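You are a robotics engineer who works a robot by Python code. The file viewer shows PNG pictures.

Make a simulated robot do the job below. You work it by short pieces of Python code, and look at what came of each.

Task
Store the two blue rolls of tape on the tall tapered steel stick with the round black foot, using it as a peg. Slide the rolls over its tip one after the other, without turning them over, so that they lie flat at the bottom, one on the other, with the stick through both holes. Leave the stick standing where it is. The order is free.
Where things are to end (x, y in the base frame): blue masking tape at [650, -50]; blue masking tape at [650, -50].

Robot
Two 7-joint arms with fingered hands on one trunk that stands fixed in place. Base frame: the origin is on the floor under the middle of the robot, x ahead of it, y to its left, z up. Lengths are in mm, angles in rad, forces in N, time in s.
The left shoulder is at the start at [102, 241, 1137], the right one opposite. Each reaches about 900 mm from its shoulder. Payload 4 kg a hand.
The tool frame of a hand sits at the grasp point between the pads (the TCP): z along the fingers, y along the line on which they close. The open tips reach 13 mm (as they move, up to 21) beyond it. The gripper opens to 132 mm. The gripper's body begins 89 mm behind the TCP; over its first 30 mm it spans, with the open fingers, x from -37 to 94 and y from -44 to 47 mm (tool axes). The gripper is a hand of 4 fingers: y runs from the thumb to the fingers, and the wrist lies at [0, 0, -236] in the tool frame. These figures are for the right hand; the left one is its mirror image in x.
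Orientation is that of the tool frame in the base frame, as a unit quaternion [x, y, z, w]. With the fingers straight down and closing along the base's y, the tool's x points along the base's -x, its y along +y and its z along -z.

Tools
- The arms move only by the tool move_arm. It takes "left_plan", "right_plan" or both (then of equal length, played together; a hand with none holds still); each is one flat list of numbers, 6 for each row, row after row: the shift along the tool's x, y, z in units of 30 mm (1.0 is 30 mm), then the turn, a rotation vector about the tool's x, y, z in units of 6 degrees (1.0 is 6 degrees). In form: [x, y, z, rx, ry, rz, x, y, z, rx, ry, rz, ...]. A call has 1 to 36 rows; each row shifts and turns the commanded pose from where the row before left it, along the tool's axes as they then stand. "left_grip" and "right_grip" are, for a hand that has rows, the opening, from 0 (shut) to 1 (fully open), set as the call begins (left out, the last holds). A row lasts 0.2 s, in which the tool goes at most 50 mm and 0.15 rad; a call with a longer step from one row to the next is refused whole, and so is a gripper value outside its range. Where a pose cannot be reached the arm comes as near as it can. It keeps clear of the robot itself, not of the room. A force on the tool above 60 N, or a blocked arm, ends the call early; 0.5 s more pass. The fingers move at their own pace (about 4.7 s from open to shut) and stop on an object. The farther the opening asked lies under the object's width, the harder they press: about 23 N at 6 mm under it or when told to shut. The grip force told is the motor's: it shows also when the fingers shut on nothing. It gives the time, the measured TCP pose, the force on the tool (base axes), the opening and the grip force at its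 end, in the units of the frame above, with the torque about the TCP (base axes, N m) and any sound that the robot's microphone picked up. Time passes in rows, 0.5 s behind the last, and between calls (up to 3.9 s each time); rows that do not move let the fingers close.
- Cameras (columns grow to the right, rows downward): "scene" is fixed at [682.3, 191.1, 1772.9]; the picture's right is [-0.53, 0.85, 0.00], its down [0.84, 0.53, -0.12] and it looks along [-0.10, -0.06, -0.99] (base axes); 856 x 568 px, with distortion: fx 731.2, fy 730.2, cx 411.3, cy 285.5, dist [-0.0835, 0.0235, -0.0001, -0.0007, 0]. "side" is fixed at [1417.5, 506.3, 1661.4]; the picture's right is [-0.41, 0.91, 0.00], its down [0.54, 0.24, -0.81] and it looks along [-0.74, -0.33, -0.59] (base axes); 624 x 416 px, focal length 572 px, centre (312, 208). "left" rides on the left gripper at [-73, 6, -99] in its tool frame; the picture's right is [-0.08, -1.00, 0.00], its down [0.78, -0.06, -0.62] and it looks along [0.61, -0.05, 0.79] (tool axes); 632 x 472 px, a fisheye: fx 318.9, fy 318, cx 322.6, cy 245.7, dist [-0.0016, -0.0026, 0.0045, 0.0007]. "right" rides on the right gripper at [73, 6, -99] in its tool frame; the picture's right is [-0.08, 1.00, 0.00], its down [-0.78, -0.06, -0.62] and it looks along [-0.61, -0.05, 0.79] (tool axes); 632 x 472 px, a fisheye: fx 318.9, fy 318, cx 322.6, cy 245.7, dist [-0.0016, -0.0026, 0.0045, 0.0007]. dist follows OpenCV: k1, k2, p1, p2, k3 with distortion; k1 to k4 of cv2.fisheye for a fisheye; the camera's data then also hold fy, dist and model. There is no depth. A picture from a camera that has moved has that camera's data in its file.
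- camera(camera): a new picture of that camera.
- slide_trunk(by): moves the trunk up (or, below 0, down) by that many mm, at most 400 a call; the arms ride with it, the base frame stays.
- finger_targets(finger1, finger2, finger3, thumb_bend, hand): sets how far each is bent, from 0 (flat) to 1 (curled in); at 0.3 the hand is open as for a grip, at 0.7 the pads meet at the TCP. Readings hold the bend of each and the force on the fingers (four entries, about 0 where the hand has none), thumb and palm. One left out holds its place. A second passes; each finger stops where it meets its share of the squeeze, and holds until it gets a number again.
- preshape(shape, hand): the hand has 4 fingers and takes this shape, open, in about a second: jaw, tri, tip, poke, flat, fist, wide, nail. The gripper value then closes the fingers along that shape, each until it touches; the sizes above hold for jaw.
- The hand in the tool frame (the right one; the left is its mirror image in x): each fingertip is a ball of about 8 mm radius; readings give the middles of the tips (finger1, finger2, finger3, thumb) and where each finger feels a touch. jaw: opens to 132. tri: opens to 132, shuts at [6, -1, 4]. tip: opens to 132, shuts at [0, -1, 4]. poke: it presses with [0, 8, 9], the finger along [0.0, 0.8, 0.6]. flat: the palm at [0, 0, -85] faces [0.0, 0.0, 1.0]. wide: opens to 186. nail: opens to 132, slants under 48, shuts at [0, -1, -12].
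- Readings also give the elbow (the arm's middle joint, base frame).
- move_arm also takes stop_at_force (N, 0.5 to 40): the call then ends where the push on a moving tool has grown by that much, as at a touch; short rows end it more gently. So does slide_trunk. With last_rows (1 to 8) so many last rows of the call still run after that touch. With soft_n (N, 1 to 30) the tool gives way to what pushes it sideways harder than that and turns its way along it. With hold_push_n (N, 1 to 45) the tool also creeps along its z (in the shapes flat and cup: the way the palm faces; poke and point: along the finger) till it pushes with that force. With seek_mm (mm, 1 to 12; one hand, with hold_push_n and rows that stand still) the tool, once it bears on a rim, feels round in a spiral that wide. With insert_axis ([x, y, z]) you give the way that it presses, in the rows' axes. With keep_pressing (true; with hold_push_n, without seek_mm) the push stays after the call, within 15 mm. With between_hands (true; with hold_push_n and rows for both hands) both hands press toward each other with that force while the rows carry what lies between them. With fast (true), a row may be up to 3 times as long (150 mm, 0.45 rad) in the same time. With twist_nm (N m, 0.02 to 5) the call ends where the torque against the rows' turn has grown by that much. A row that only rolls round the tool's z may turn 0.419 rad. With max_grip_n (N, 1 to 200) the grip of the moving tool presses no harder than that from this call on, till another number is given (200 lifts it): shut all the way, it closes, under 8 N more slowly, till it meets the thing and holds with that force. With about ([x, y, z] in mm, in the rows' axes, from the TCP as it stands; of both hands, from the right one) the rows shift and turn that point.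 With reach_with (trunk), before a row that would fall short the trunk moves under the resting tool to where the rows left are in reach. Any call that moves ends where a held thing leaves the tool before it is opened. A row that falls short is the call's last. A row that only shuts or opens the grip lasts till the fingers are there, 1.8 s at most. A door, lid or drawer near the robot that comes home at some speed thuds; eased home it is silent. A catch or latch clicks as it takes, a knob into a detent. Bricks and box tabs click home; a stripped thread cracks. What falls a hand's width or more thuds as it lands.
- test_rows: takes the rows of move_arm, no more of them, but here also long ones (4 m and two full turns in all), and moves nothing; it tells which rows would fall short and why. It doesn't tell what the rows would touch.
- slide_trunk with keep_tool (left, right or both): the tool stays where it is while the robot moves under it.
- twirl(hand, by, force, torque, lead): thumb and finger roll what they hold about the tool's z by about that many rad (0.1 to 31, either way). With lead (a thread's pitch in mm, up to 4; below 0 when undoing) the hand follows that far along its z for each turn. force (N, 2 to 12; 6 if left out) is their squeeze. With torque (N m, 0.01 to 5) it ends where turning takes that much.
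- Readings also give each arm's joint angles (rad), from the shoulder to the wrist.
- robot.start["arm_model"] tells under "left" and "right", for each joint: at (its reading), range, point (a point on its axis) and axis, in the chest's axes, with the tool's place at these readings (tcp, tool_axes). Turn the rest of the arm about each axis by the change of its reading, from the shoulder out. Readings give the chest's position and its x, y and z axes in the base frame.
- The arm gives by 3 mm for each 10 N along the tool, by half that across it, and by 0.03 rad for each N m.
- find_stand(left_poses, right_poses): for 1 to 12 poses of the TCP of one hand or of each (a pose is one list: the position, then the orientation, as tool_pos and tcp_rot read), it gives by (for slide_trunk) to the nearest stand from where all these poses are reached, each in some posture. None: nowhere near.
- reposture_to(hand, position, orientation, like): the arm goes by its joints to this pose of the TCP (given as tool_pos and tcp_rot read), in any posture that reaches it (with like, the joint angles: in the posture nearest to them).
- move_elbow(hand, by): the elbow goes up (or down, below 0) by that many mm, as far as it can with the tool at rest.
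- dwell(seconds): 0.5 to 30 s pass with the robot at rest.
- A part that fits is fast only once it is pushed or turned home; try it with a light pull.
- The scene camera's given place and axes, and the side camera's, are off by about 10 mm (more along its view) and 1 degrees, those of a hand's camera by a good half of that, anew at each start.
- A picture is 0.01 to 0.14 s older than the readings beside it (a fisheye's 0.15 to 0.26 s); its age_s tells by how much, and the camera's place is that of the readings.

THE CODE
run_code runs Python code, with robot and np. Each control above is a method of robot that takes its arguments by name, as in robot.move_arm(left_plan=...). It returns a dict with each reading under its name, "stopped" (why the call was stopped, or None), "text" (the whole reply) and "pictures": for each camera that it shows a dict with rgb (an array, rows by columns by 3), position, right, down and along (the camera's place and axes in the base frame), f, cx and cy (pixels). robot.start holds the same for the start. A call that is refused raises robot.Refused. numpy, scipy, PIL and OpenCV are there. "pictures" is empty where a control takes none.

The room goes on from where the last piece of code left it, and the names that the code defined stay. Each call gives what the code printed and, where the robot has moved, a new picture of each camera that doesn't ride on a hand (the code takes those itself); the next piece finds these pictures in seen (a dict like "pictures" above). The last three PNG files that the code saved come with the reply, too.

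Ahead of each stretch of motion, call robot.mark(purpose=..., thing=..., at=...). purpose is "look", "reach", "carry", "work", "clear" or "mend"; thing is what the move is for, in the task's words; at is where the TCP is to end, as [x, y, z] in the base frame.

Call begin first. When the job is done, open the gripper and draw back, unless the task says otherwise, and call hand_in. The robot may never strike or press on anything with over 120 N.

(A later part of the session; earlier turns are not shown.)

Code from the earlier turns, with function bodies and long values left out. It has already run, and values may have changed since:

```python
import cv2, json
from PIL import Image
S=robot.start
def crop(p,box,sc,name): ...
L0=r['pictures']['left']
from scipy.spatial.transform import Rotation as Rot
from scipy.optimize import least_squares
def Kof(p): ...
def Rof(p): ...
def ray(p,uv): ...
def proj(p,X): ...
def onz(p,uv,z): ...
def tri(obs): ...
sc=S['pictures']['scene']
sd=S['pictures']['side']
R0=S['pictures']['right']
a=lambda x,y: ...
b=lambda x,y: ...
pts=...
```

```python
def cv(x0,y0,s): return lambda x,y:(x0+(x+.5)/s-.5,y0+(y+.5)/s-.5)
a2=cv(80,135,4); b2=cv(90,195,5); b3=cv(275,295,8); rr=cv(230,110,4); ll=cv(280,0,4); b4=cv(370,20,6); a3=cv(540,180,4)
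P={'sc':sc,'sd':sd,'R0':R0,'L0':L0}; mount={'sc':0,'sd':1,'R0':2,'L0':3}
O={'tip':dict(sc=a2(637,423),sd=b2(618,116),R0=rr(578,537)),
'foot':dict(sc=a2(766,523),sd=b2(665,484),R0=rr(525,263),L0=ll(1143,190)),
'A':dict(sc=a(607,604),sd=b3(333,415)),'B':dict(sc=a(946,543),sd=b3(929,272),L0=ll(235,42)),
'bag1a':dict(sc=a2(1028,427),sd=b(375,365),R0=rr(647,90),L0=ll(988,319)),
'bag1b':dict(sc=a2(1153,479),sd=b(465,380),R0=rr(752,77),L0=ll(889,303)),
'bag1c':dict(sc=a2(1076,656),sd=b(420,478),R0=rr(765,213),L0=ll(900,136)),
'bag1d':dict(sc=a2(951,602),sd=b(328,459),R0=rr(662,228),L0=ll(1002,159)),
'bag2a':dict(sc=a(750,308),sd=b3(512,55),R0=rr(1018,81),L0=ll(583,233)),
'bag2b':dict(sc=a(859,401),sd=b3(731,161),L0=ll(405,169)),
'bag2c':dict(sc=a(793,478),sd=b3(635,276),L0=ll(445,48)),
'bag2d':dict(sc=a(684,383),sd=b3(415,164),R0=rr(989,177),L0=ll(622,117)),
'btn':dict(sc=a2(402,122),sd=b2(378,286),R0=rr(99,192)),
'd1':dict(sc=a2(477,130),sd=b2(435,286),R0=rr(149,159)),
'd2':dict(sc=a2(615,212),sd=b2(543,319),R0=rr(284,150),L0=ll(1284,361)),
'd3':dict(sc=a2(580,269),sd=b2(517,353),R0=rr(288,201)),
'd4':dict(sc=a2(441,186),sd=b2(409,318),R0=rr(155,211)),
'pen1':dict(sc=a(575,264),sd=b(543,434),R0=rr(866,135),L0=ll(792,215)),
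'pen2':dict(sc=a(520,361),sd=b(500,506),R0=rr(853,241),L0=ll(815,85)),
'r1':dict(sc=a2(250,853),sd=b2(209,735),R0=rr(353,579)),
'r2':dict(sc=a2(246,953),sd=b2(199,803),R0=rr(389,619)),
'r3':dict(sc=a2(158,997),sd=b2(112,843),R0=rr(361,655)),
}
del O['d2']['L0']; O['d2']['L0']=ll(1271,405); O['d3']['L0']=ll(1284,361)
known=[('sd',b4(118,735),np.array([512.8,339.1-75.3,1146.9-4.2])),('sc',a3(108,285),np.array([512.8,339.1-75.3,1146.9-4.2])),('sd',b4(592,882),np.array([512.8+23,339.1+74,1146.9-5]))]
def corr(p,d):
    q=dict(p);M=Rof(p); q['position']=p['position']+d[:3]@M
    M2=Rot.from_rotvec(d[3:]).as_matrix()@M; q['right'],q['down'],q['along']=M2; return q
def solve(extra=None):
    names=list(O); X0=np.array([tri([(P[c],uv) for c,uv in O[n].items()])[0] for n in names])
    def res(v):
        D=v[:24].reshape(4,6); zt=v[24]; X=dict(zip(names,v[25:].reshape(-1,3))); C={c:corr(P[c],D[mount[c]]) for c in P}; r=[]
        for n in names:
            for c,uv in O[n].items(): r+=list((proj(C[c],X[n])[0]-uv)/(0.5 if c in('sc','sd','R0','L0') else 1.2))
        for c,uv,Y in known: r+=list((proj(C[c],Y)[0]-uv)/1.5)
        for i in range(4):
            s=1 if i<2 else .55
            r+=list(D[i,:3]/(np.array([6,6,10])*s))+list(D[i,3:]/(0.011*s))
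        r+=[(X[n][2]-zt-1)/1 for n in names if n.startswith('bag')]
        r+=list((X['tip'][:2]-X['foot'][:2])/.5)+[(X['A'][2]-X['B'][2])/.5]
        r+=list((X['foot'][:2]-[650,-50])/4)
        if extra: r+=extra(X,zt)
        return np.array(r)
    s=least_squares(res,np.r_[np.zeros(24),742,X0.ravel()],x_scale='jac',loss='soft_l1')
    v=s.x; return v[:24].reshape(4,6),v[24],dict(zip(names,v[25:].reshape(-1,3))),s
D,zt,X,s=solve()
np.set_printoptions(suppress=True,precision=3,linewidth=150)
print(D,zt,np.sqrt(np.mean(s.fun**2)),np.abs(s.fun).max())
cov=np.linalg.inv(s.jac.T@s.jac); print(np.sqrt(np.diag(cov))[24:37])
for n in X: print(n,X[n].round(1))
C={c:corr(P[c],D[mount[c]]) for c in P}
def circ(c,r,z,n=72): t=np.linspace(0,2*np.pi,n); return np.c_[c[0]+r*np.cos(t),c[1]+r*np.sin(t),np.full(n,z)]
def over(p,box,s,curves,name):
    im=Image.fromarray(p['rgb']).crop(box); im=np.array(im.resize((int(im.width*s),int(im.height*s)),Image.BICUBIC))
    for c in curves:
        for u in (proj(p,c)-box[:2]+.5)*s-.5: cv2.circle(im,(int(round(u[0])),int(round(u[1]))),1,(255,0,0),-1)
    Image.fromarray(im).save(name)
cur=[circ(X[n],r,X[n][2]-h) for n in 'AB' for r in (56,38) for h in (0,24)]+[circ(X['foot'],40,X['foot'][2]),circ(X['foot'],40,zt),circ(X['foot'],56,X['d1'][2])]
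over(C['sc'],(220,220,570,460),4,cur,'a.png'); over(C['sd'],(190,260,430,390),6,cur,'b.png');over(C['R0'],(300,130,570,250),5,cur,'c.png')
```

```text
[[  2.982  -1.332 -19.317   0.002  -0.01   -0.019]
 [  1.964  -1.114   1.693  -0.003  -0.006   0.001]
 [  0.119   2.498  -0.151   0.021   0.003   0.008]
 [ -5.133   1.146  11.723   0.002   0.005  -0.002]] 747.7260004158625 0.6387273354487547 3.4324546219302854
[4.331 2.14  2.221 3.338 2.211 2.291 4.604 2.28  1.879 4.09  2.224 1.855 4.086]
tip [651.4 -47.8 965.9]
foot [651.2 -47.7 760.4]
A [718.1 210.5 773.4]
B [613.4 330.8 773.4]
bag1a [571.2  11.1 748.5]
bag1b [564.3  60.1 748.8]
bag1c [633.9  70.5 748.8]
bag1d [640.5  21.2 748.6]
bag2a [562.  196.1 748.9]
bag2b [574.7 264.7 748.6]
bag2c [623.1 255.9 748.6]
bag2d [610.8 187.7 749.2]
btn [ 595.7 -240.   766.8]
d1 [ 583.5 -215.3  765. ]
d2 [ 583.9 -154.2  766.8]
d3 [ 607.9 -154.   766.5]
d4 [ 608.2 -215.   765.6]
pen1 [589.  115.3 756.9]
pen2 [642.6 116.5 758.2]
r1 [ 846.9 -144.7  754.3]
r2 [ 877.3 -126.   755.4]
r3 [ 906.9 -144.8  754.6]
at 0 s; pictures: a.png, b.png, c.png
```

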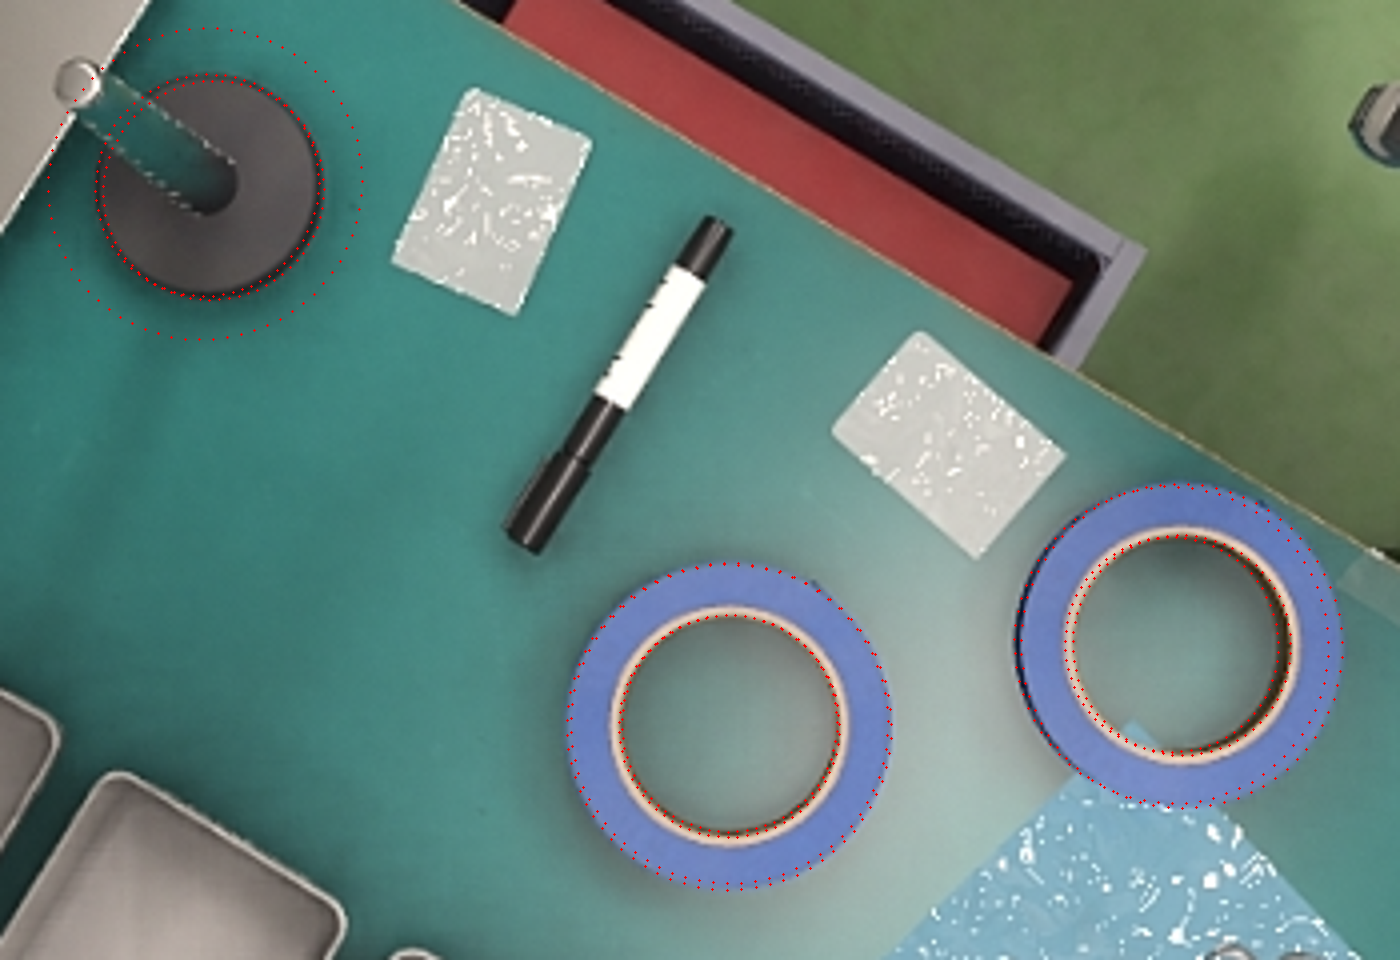

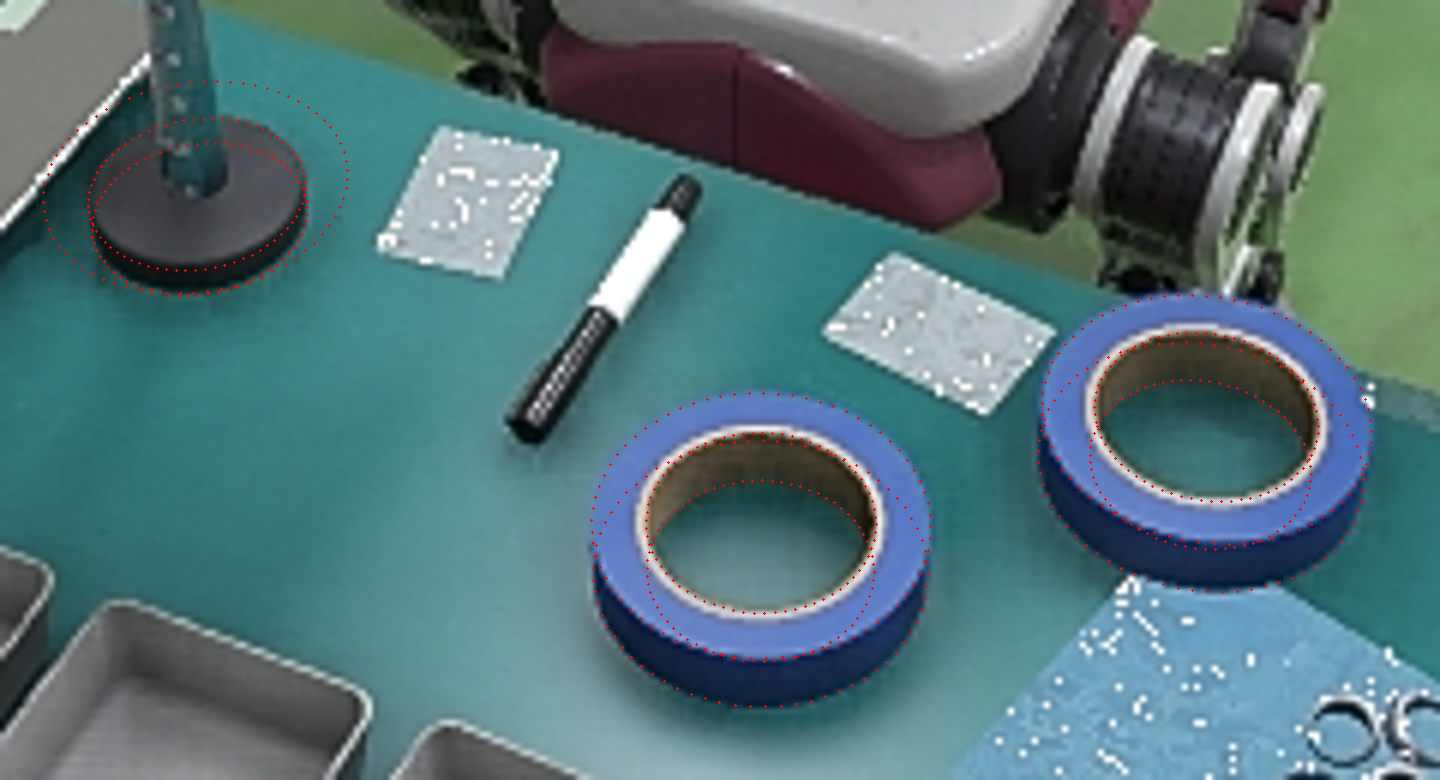

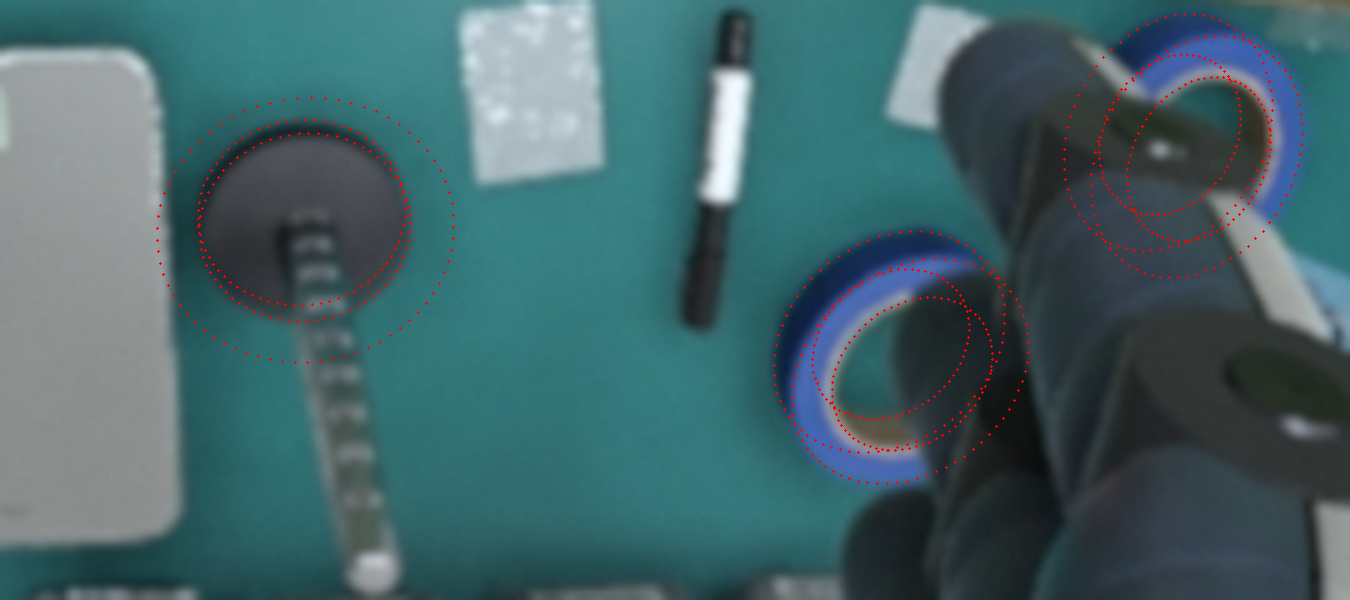

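```python
AM=S['arm_model']
def fk(side,q,chest=None):
    m=AM[side]; R=np.eye(3); t=np.zeros(3); pts=[]
    for i in range(7):
        ax=np.array(m['axis'][i]);ax/=np.linalg.norm(ax);p=np.array(m['point'][i]); pts.append(R@p+t)
        Ri=Rot.from_rotvec(ax*(q[i]-m['at'][i])).as_matrix(); t=R@(p-Ri@p)+t; R=R@Ri
    cp,ca=chest or (np.array(S['chest position']),np.array(S['chest axes']).T)
    return cp+ca@(R@np.array(m['tcp'])+t), ca@R@np.array(m['tool_axes']).T, [cp+ca@p for p in pts]
print(fk('left',AM['left']['at'])[:2])
def ori(al,th,side='left'):
    al,th=np.radians([al,th]); u=np.array([np.cos(al),np.sin(al),0]);ez=np.array([0,0,1.])
    z=np.sin(th)*u-np.cos(th)*ez; x=np.cos(th)*u+np.sin(th)*ez
    if side=='right': x=-x
    return Rot.from_matrix(np.c_[x,np.cross(z,x),z])
def rows_from(p0,R0_,poses):
    out=[];p=np.array(p0,float);R=R0_
    for p1,R1 in poses:
        out+=list(R.inv().apply(np.array(p1)-p)/30)+list(np.degrees((R.inv()*R1).as_rotvec())/6); p=np.array(p1,float);R=R1
    return [float(v) for v in out]
pL=np.array(S['left_tool_pos']);RL=Rot.from_quat(S['left_tcp_rot'])
for al in (-60,-75,-90,-105,-120):
    R=ori(al,36)
    poses=[([613,331,860],R),([613,331,775],R),([613,331,1010],R),([651,-43,1020],R),([651,-43,788],R),(np.array([651,-43,788])-R.apply([0,0,120]),R),([718,210,860],R),([718,210,775],R),([718,210,1010],R),([651,-43,1020],R),([651,-43,810],R)]
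    r=robot.test_rows(left_plan=rows_from(pL,RL,poses)); print(al,r['text'])
print(r.keys())
```

```text
(array([ 512.676,  338.9  , 1145.825]), array([[-1., -0.,  0.],
       [ 0.,  1.,  0.],
       [ 0.,  0., -1.]]))
-60 left hand would fall short: row 4, 5, 10, 11 (row 4: the arm would meet the robot's body; short by 67.0 mm and 0.0 rad; another posture of the arm reaches the last pose; with reach_with the robot looks for a place from which the rows are in reach)
left fingertips at the last pose, as now bent (base frame): [[579.0, -66.0, 791.0], [588.0, -82.0, 805.0], [598.0, -99.0, 818.0], [718.0, -7.0, 805.0]]
-75 left hand would fall short: row 4, 10 (row 4: the arm would meet the robot's body; short by 20.0 mm and 0.0 rad; another posture of the arm reaches the last pose; with reach_with the robot looks for a place from which the rows are in reach)
left fingertips at the last pose, as now bent (base frame): [[575.0, -47.0, 791.0], [580.0, -65.0, 805.0], [585.0, -83.0, 818.0], [725.0, -25.0, 805.0]]
-90 every row is in reach
left fingertips at the last pose, as now bent (base frame): [[577.0, -27.0, 791.0], [577.0, -46.0, 805.0], [577.0, -64.0, 818.0], [727.0, -45.0, 806.0]]
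-105 left hand would fall short: row 7, 8, 9 (row 7: the arm is stretched; short by 4.0 mm and 0.0 rad; another posture of the arm reaches the last pose; with reach_with the robot looks for a place from which the rows are in reach)
left fingertips at the last pose, as now bent (base frame): [[584.0, -8.0, 791.0], [579.0, -26.0, 805.0], [574.0, -44.0, 818.0], [724.0, -65.0, 805.0]]
-120 left hand would fall short: row 6, 7, 8, 9, 10 (row 6: the arm is stretched; short by 10.0 mm and 0.0 rad; another posture of the arm reaches the last pose; with reach_with the robot looks for a place from which the rows are in reach)
left fingertips at the last pose, as now bent (base frame): [[595.0, 8.0, 791.0], [585.0, -8.0, 805.0], [576.0, -24.0, 818.0], [716.0, -83.0, 805.0]]
dict_keys(['stopped', 'text', 'left hand would fall short', 'left fingertips at the last pose, as now bent (base frame)', 'pictures'])
at 0 s; pictures: scene, side
```

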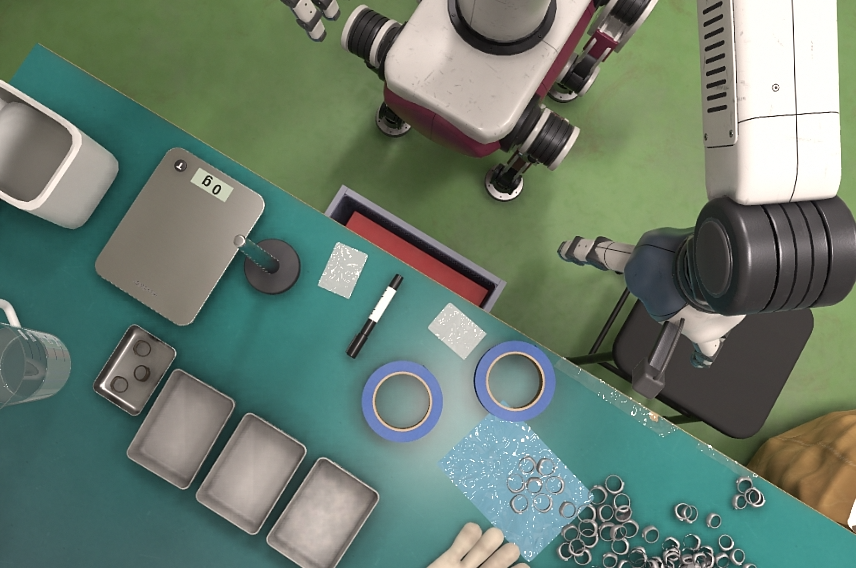

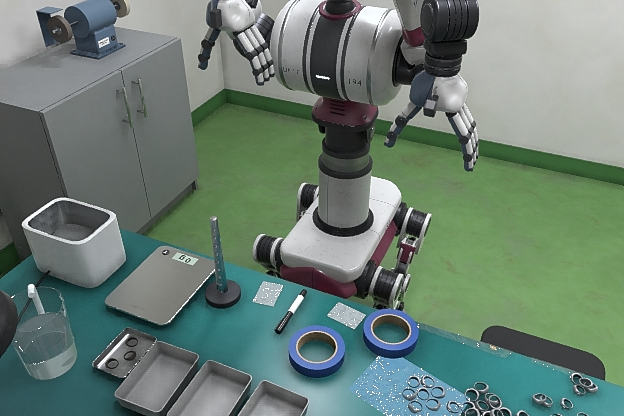

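```python
from scipy.spatial.transform import Slerp
from scipy.interpolate import BSpline
last=S
def pose(r=None):
    r=r or last; return np.array(r['left_tool_pos'],float),Rot.from_quat(r['left_tcp_rot'])
def show(r):
    print('\n'.join(l for l in r['text'].split('\n') if not l.startswith('right_')))
def path(p0,R0_,via,R1,n):
    cp=np.array([p0]+list(via),float); k=min(2,len(cp)-1)
    kn=np.r_[np.zeros(k),np.linspace(0,1,len(cp)-k+1),np.ones(k)]
    d=BSpline(kn,cp,k)(np.linspace(0,1,600)); L=np.r_[0,np.cumsum(np.linalg.norm(np.diff(d,axis=0),axis=1))]
    t=np.arange(1,n+1)/n; s=t*t*(3-2*t); sl=Slerp([0,1],Rot.concatenate([R0_,R1]))
    return [(np.array([np.interp(si*L[-1],L,d[:,j]) for j in range(3)]),sl(min(si,1))) for si in s]
RG=Rot.from_rotvec([0,np.radians(2),0])*ori(-90,35)
print(RG.apply([[-23,64,8],[0,64,8],[0,-66,8]]))
robot.mark(purpose='reach',thing='blue roll of tape',at=[613,340,850])
last=robot.preshape(shape='tri',hand='left'); show(last)
p,R=pose()
cmd=(np.array([613,340,850.]),RG)
pl=rows_from(p,R,path(p,R,[[613,360,960],cmd[0]],RG,19))
print(robot.test_rows(left_plan=pl)['text'])
last=robot.move_arm(left_plan=pl); show(last)
r=robot.camera(camera='left'); L1=r['pictures']['left']; T1=pose()
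crop(L1,(0,0,632,472),2,'a.png')
```

```text
[[-64.65   14.252 -17.5  ]
 [-64.19   -4.589  -4.316]
 [ 65.731  -4.589  -8.853]]
clock: 0.9
left_tool_pos: [512.9, 339.1, 1146.9]
left_tcp_rot: [0.0, 1.0, 0.0, 0.0]
left_contact_force: [0.3, 0.9, 0.0]
left_ft_torque: [0.0, 0.03, -0.01]
left_gripper_width: 131.9
left_finger_force: 0.0
left_shape: tri
left_bend: [0.3, 0.3, 0.05, 0.28]
left_finger forces: [0.0, 0.1, 0.1, 0.0, 0.0, 0.0]
left_fingertips: [[-23.1, 74.0, 5.2], [-0.3, 73.7, 5.4], [23.0, 98.6, -9.4], [-0.4, -75.8, 3.2]]
left_joint angles: [2.95, -0.279, -0.611, 1.672, 0.459, -1.311, 0.932]
left_elbow: [252.4, 161.3, 1439.5]
trunk travel left (down, up): [-152.0, 199.0]
chest position: [82.2, -0.3, 1141.5]
chest axes: [[0.9796, 0.0, -0.2011], [0.0, 1.0, 0.0], [0.2011, 0.0, 0.9796]]
every row is in reach
left fingertips at the last pose, as now bent (base frame): [[538.0, 356.0, 834.0], [539.0, 337.0, 847.0], [515.0, 327.0, 873.0], [689.0, 339.0, 844.0]]
clock: 5.2
left_tool_pos: [613.5, 340.9, 849.0]
left_tcp_rot: [0.679, -0.67, 0.2, 0.223]
left_contact_force: [0.3, -0.9, 0.1]
left_ft_torque: [-0.03, -0.02, 0.02]
left_gripper_width: 131.9
left_finger_force: 0.1
left_shape: tri
left_bend: [0.3, 0.3, 0.0, 0.3]
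left_finger forces: [0.0, 0.0, 0.1, 0.0, 0.0, 0.0]
left_fingertips: [[-23.1, 74.0, 5.2], [-0.3, 73.7, 5.4], [22.8, 103.4, -11.5], [-0.2, -76.1, 3.1]]
left_joint angles: [2.121, 0.133, -0.574, 1.216, 1.059, -1.37, 2.169]
left_elbow: [427.8, 303.6, 1228.8]
left joints allow a turn about the tool's z of: [5.934, -0.873]
trunk travel left (down, up): [-152.0, 199.0]
chest position: [82.0, -0.3, 1141.7]
chest axes: [[0.9797, 0.0, -0.2005], [0.0, 1.0, 0.0], [0.2005, 0.0, 0.9797]]
at 5 s; pictures: scene, side, a.png
```

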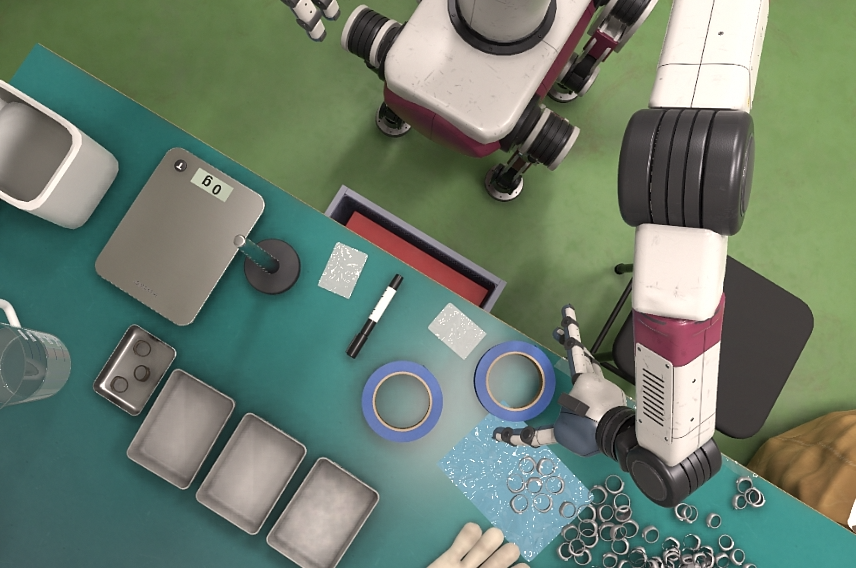

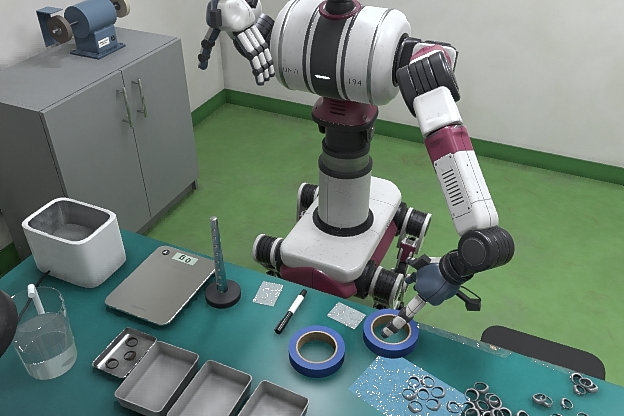

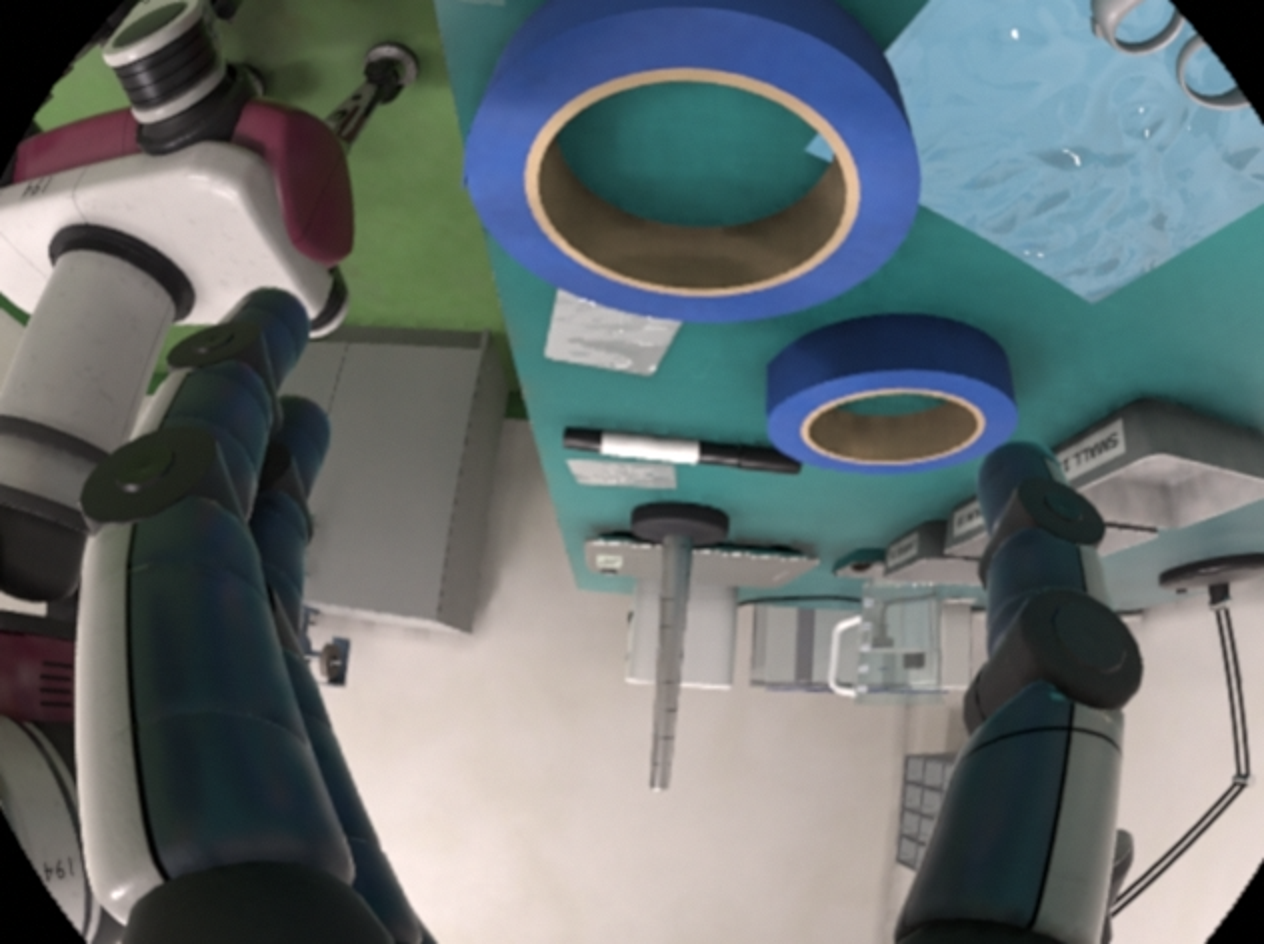

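```python
sc1=seen['scene'];sd1=seen['side']
tips1=T1[0]+T1[1].apply(np.array(last['left_fingertips']))
def ball(p,c,r=8):
    d=c-p['position'];d/=np.linalg.norm(d);e=np.cross(d,[0.3,0.2,1]);e/=np.linalg.norm(e);f=np.cross(d,e);t=np.linspace(0,2*np.pi,30)[:,None]
    return np.r_[[c],c+r*(np.cos(t)*e+np.sin(t)*f)]
q=corr(sc1,D[0]); over(q,(470,290,630,460),7,[ball(q,t) for t in tips1],'a.png')
q=corr(sd1,D[1]); over(q,(355,250,490,365),8,[ball(q,t) for t in tips1],'b.png')
q=corr(L1,D[3]); over(q,(80,0,580,420),3,[ball(q,t) for t in tips1]+cur,'c.png')
```

```text
at 5 s; pictures: a.png, b.png, c.png
```

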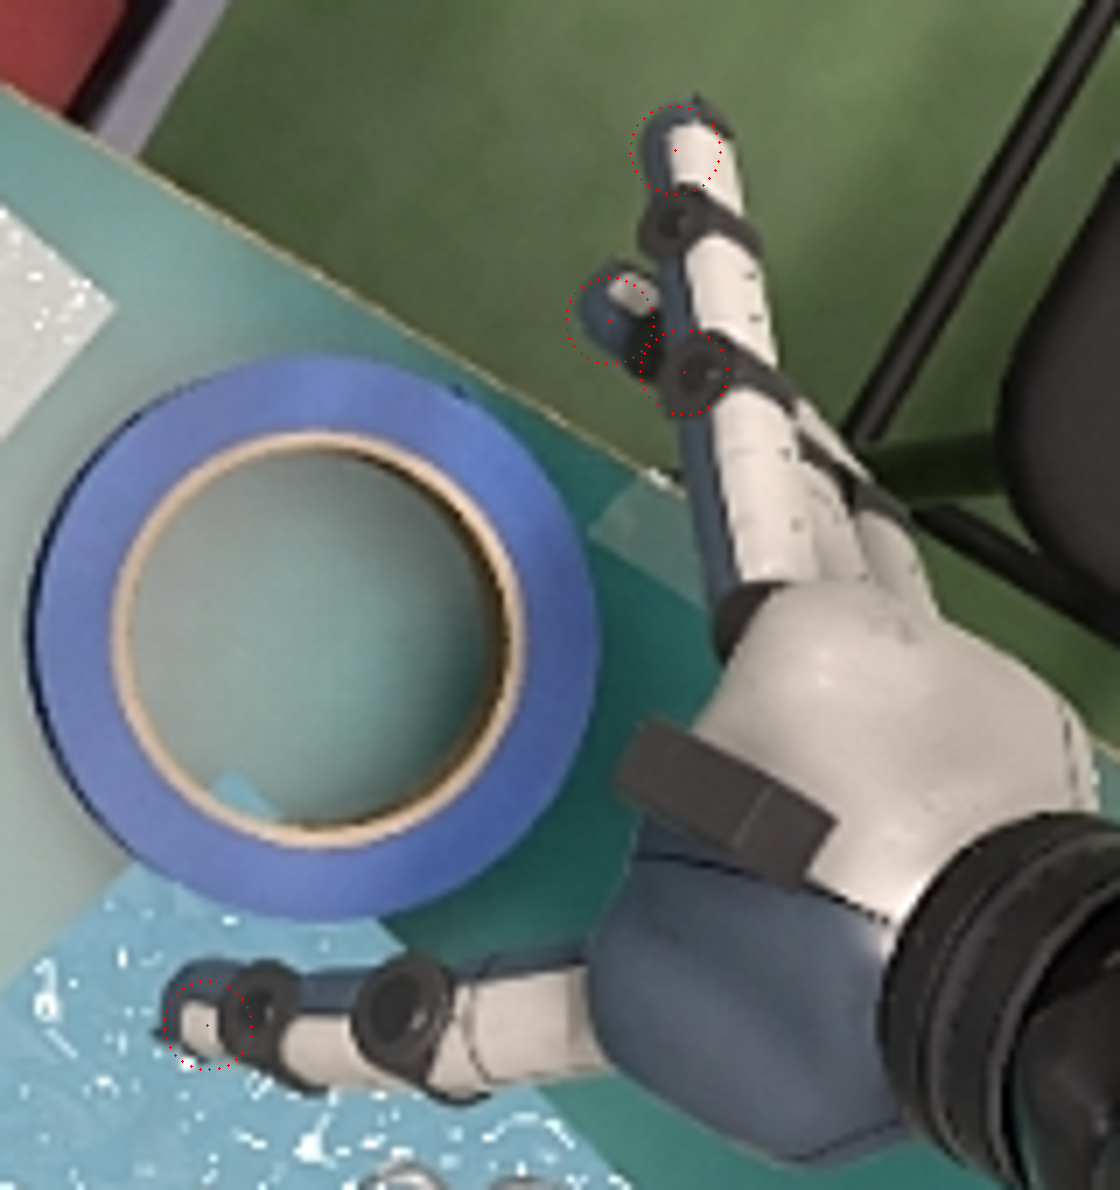

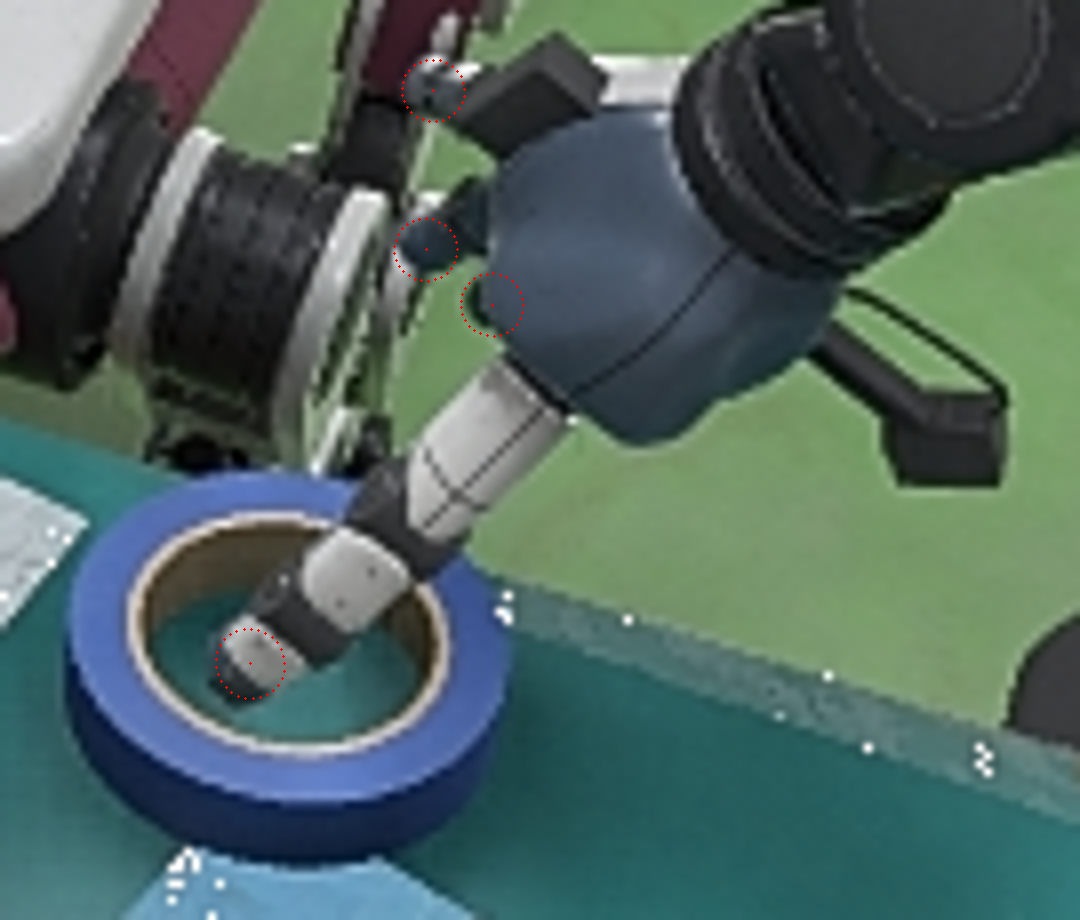

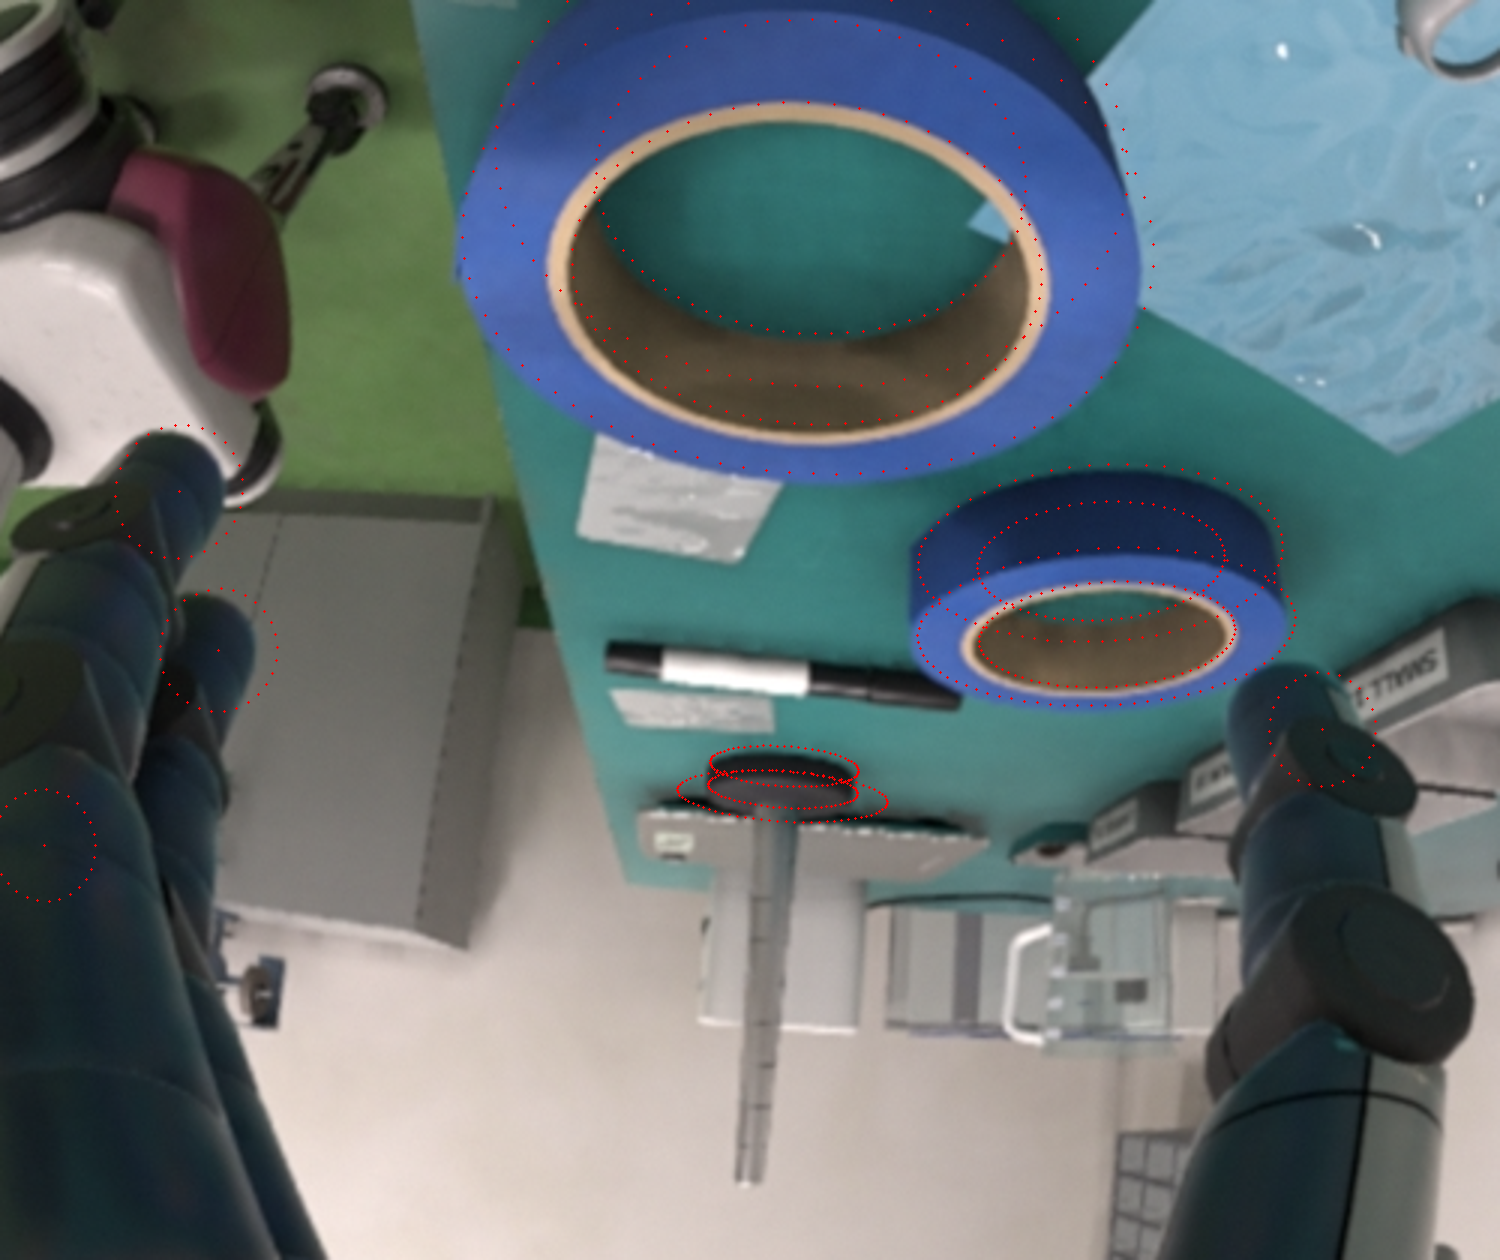

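```python
a4=cv(470,290,7); b5=cv(355,250,8); l1=cv(80,0,3)
P['L1']=L1; mount['L1']=3
O['tip']['L1']=l1(748,1183);O['foot']['L1']=l1(780,794);O['pen1']['L1']=l1(663,664);O['pen2']['L1']=l1(808,678)
O['bag2a']['L1']=l1(575,535);O['bag2d']['L1']=l1(741,564);O['bag1a']['L1']=l1(629,726);O['bag1b']['L1']=l1(608,690);O['bag1d']['L1']=l1(774,731)
known+=[('sc',a4(617,303),tips1[1]),('sc',a4(684,147),tips1[2]),('sc',a4(207,1005),tips1[3]),('sd',b5(247,664),tips1[3]),('sd',b5(430,243),tips1[1]),
 ('L1',l1(168,490),tips1[0]),('L1',l1(203,648),tips1[1]),('L1',l1(1285,720),tips1[3])]
# centres of the cores in L1 from their outlines
def core_px(p,box):
    im=p['rgb'].astype(int);m=(im[...,0]>135)&(im[...,0]-im[...,2]>20)
    v,u=np.nonzero(m);k=(u>box[0])&(u<box[2])&(v>box[1])&(v<box[3]);return np.c_[u[k],v[k]]
def fitc(W):
    s=least_squares(lambda c:np.hypot(W[:,0]-c[0],W[:,1]-c[1])-c[2],np.r_[W[:,:2].mean(0),40],loss='soft_l1');return s.x,np.std(s.fun)
for it in range(3):
    q=corr(L1,D[3])
    for n,box in (('B',(255,25,440,155)),('A',(395,190,498,236))):
        c,e=fitc(onz(q,core_px(L1,box),X[n][2])); O[n]['L1']=tuple(proj(q,[c[0],c[1],X[n][2]])[0]); print(n,c,e)
    D,zt,X,s=solve(lambda X,zt:[(X['A'][2]-zt-24)/.5])
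print(D,zt,np.sqrt(np.mean(s.fun**2)),np.abs(s.fun).max())
cov=np.linalg.inv(s.jac.T@s.jac); print(np.sqrt(np.diag(cov))[24:37])
for n in ('tip','foot','A','B','d2','d3'): print(n,X[n].round(1))
C={c:corr(P[c],D[mount[c]]) for c in P}
for c,uv,Y in known: print(c,(proj(C[c],Y)[0]-uv).round(1))
for u,v in [((613,788),(452,122)),((650,718),(478,88)),((735,850),(535,62)),((770,785),(556,32))]:
    Y,e=tri([(C['sc'],a4(*u)),(C['sd'],b5(*v))]);print(Y,e,Y-T1[0],T1[1].inv().apply(Y-T1[0]))
```

```text
B [612.318 327.362  39.489] 0.8335685032975798
A [717.531 206.148  38.86 ] 0.8605360581242442
B [615.697 329.392  39.713] 0.8377455690249892
A [720.607 208.411  38.785] 0.8972942255645878
B [615.71  329.384  39.718] 0.8378563402900577
A [720.627 208.386  38.789] 0.8973315178750622
[[  2.935  -1.99  -19.814   0.003  -0.009  -0.019]
 [  1.689  -1.538   0.827  -0.002  -0.005  -0.001]
 [  0.225   4.11   -0.066   0.022   0.004   0.008]
 [ -0.745   2.244   8.86    0.001   0.009   0.002]] 749.5825770079695 0.668088749686434 3.653340490351269
[0.92  1.52  1.576 1.265 1.504 1.617 1.303 1.065 1.165 0.911 0.721 0.783 0.945]
tip [652.8 -48.4 967.7]
foot [652.8 -48.4 762.2]
A [719.9 209.4 773.9]
B [615.5 329.5 774.1]
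d2 [ 585.8 -154.8  768. ]
d3 [ 609.8 -154.8  767.5]
sd [ 0.6 -0. ]
sc [ 2.3 -0.2]
sd [ 0.3 -0.6]
sc [0.2 1.6]
sc [-0.  -0.4]
sc [1.4 2. ]
sd [ 1.1 -0.2]
sd [0.1 0.6]
L1 [0.1 0. ]
L1 [ 1.3 -1.5]
L1 [2.1 1.7]
[624.4 356.1 965.9] [1.0, 1.0] [ 10.9  15.2 116.9] [  54.464   -6.857 -104.891]
[611.1 357.1 965.6] [0.4, 0.4] [ -2.4  16.2 116.6] [  53.181    6.422 -104.854]
[624.5 372.7 989.9] [1.0, 1.0] [ 11.   31.8 140.9] [  54.534   -6.16  -134.064]
[612.6 373.4 989.5] [0.1, 0.1] [ -0.9  32.5 140.5] [  53.471    5.717 -133.812]
at 5 s; pictures: none, as the robot has not moved
```

```python
def go(via,R1,n,**kw):
    global last
    p,R=pose(); pl=rows_from(p,R,path(p,R,via,R1,n))
    t=robot.test_rows(left_plan=pl)['text']
    if not t.startswith('every row'): print(t); raise RuntimeError('reach')
    last=robot.move_arm(left_plan=pl,**kw); show(last); return last
def tipsw(): p,R=pose(); return p+R.apply(np.array(last['left_fingertips']))
robot.mark(purpose='reach',thing='blue roll of tape',at=[615,329.6,778])
go([[615,330,800],[615,329.6,778]],RG,8)
print(tipsw())
L2=robot.camera(camera='left')['pictures']['left'];T2=pose()
cur=[circ(X[n],r,X[n][2]-h) for n in 'AB' for r in (55.5,) for h in (0,24)]
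over(corr(L2,D[3]),(0,0,632,472),2,cur+[ball(corr(L2,D[3]),t) for t in tipsw()],'a.png')
```

```text
clock: 7.2
left_tool_pos: [614.7, 328.5, 777.4]
left_tcp_rot: [0.676, -0.671, 0.203, 0.226]
left_contact_force: [-0.9, 0.5, -0.2]
left_ft_torque: [0.01, -0.03, -0.03]
left_gripper_width: 131.9
left_finger_force: 0.1
left_shape: tri
left_bend: [0.3, 0.3, 0.0, 0.3]
left_finger forces: [0.0, 0.1, 0.1, 0.0, 0.1, 0.0]
left_fingertips: [[-23.1, 74.0, 5.2], [-0.3, 73.7, 5.4], [22.8, 103.4, -11.5], [-0.2, -76.1, 3.1]]
left_joint angles: [1.963, 0.148, -0.52, 1.127, 1.119, -1.302, 2.143]
left_elbow: [436.2, 307.7, 1177.1]
left joints allow a turn about the tool's z of: [5.934, -0.873]
trunk travel left (down, up): [-152.0, 199.0]
chest position: [81.9, -0.2, 1142.0]
chest axes: [[0.9798, 0.0, -0.1998], [0.0, 1.0, -0.0001], [0.1998, 0.0001, 0.9798]]
[[540.207 344.571 762.26 ]
 [540.88  325.853 775.266]
 [512.068 316.873 803.383]
 [690.665 326.632 772.235]]
at 7 s; pictures: scene, side, a.png
```

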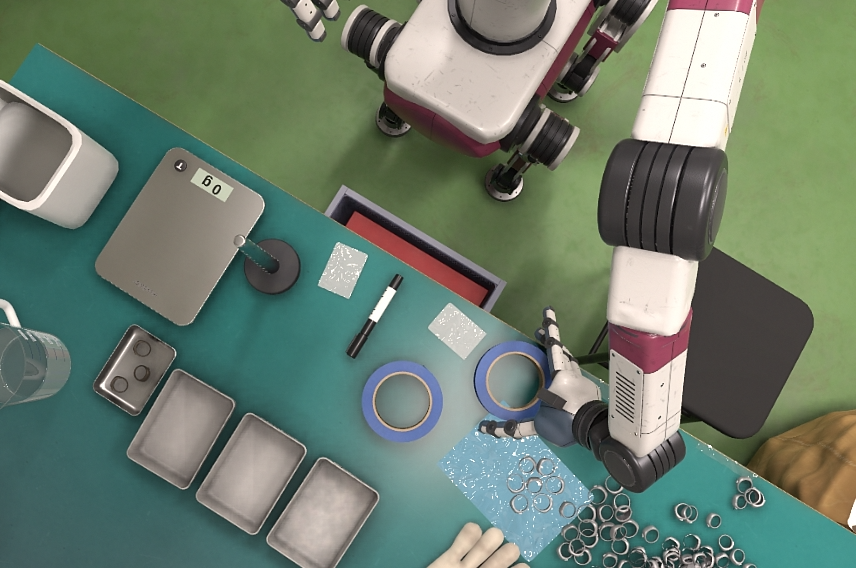

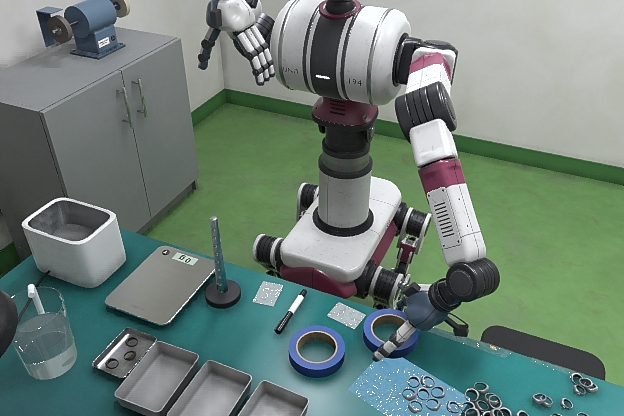

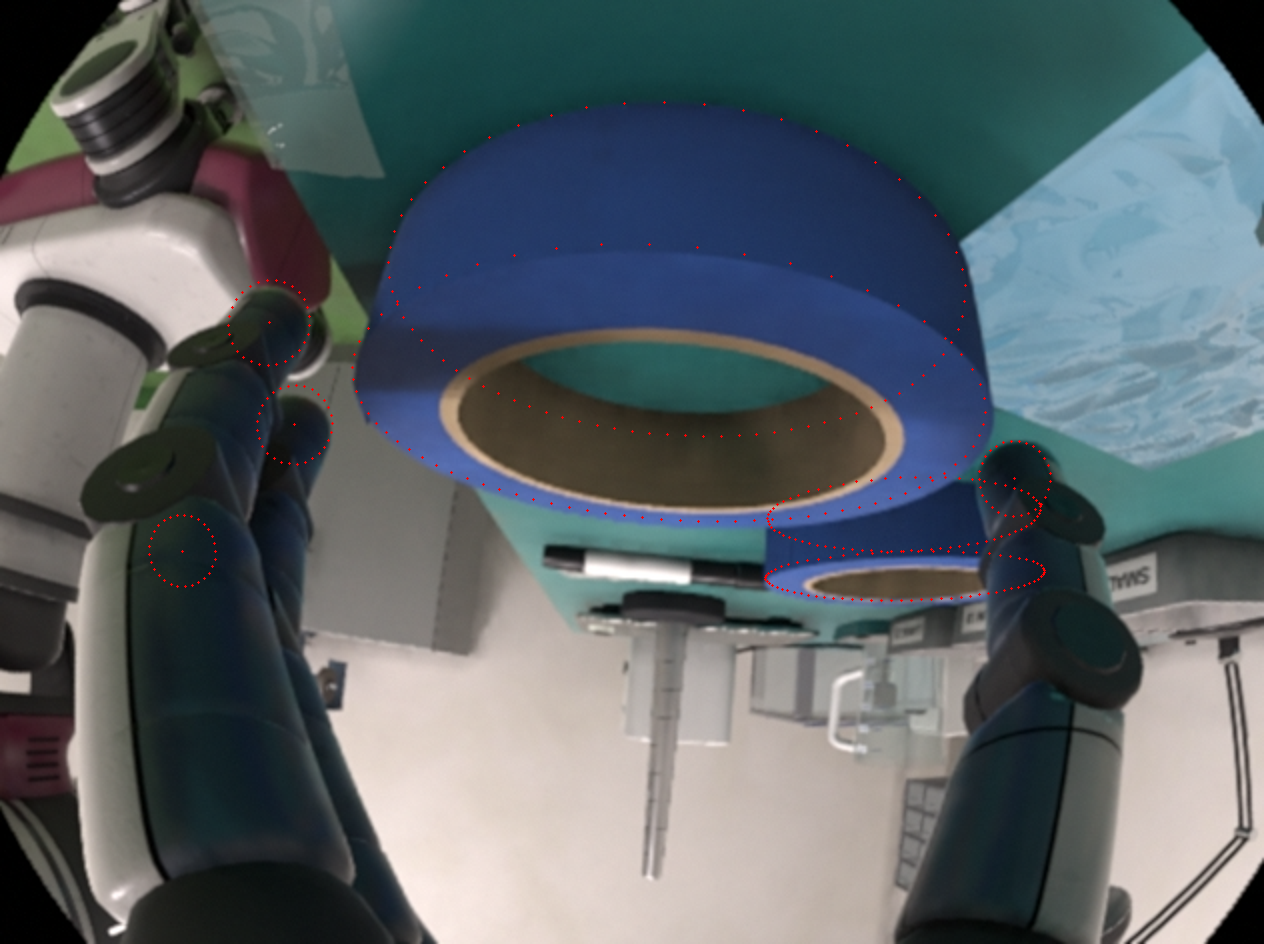

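```python
last=robot.move_arm(left_plan=[0.]*6,left_grip=0.72,max_grip_n=16); show(last); print(tipsw())
L3=robot.camera(camera='left')['pictures']['left'];T3=pose()
over(corr(L3,D[3]),(0,0,632,472),2,cur+[ball(corr(L3,D[3]),t) for t in tipsw()],'a.png')
```

```text
clock: 8.8
left_tool_pos: [614.8, 328.8, 779.0]
left_tcp_rot: [0.677, -0.671, 0.203, 0.225]
left_contact_force: [0.5, 0.0, 0.9]
left_mean force: [0.25, 0.04, 0.46]
left_ft_torque: [0.01, 0.03, 0.02]
left_gripper_width: 103.4
left_finger_force: 15.8
left_shape: tri
left_bend: [0.4, 0.39, 0.15, 0.38]
left_finger forces: [7.4, 8.5, 0.0, 0.0, 16.1, 0.0]
left_fingertips: [[-22.7, 57.1, 6.5], [0.1, 59.2, 5.0], [23.1, 88.5, -1.9], [0.5, -62.7, 4.5]]
left_touch: [[-22.1, 51.2, 6.7], [-2.2, 53.5, 4.9], -, [-2.1, -56.9, 1.8]]
left_joint angles: [1.965, 0.148, -0.52, 1.129, 1.119, -1.302, 2.143]
left_elbow: [436.3, 306.1, 1176.6]
left joints allow a turn about the tool's z of: [5.934, -0.873]
trunk travel left (down, up): [-152.0, 199.0]
chest position: [81.3, 0.6, 1142.3]
chest axes: [[0.9799, 0.0, -0.1996], [0.0, 1.0, 0.0001], [0.1996, -0.0001, 0.9799]]
[[557.156 343.669 762.444]
 [555.497 325.913 776.883]
 [526.802 311.144 796.721]
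 [677.354 325.713 773.595]]
at 9 s; pictures: scene, side, a.png
```

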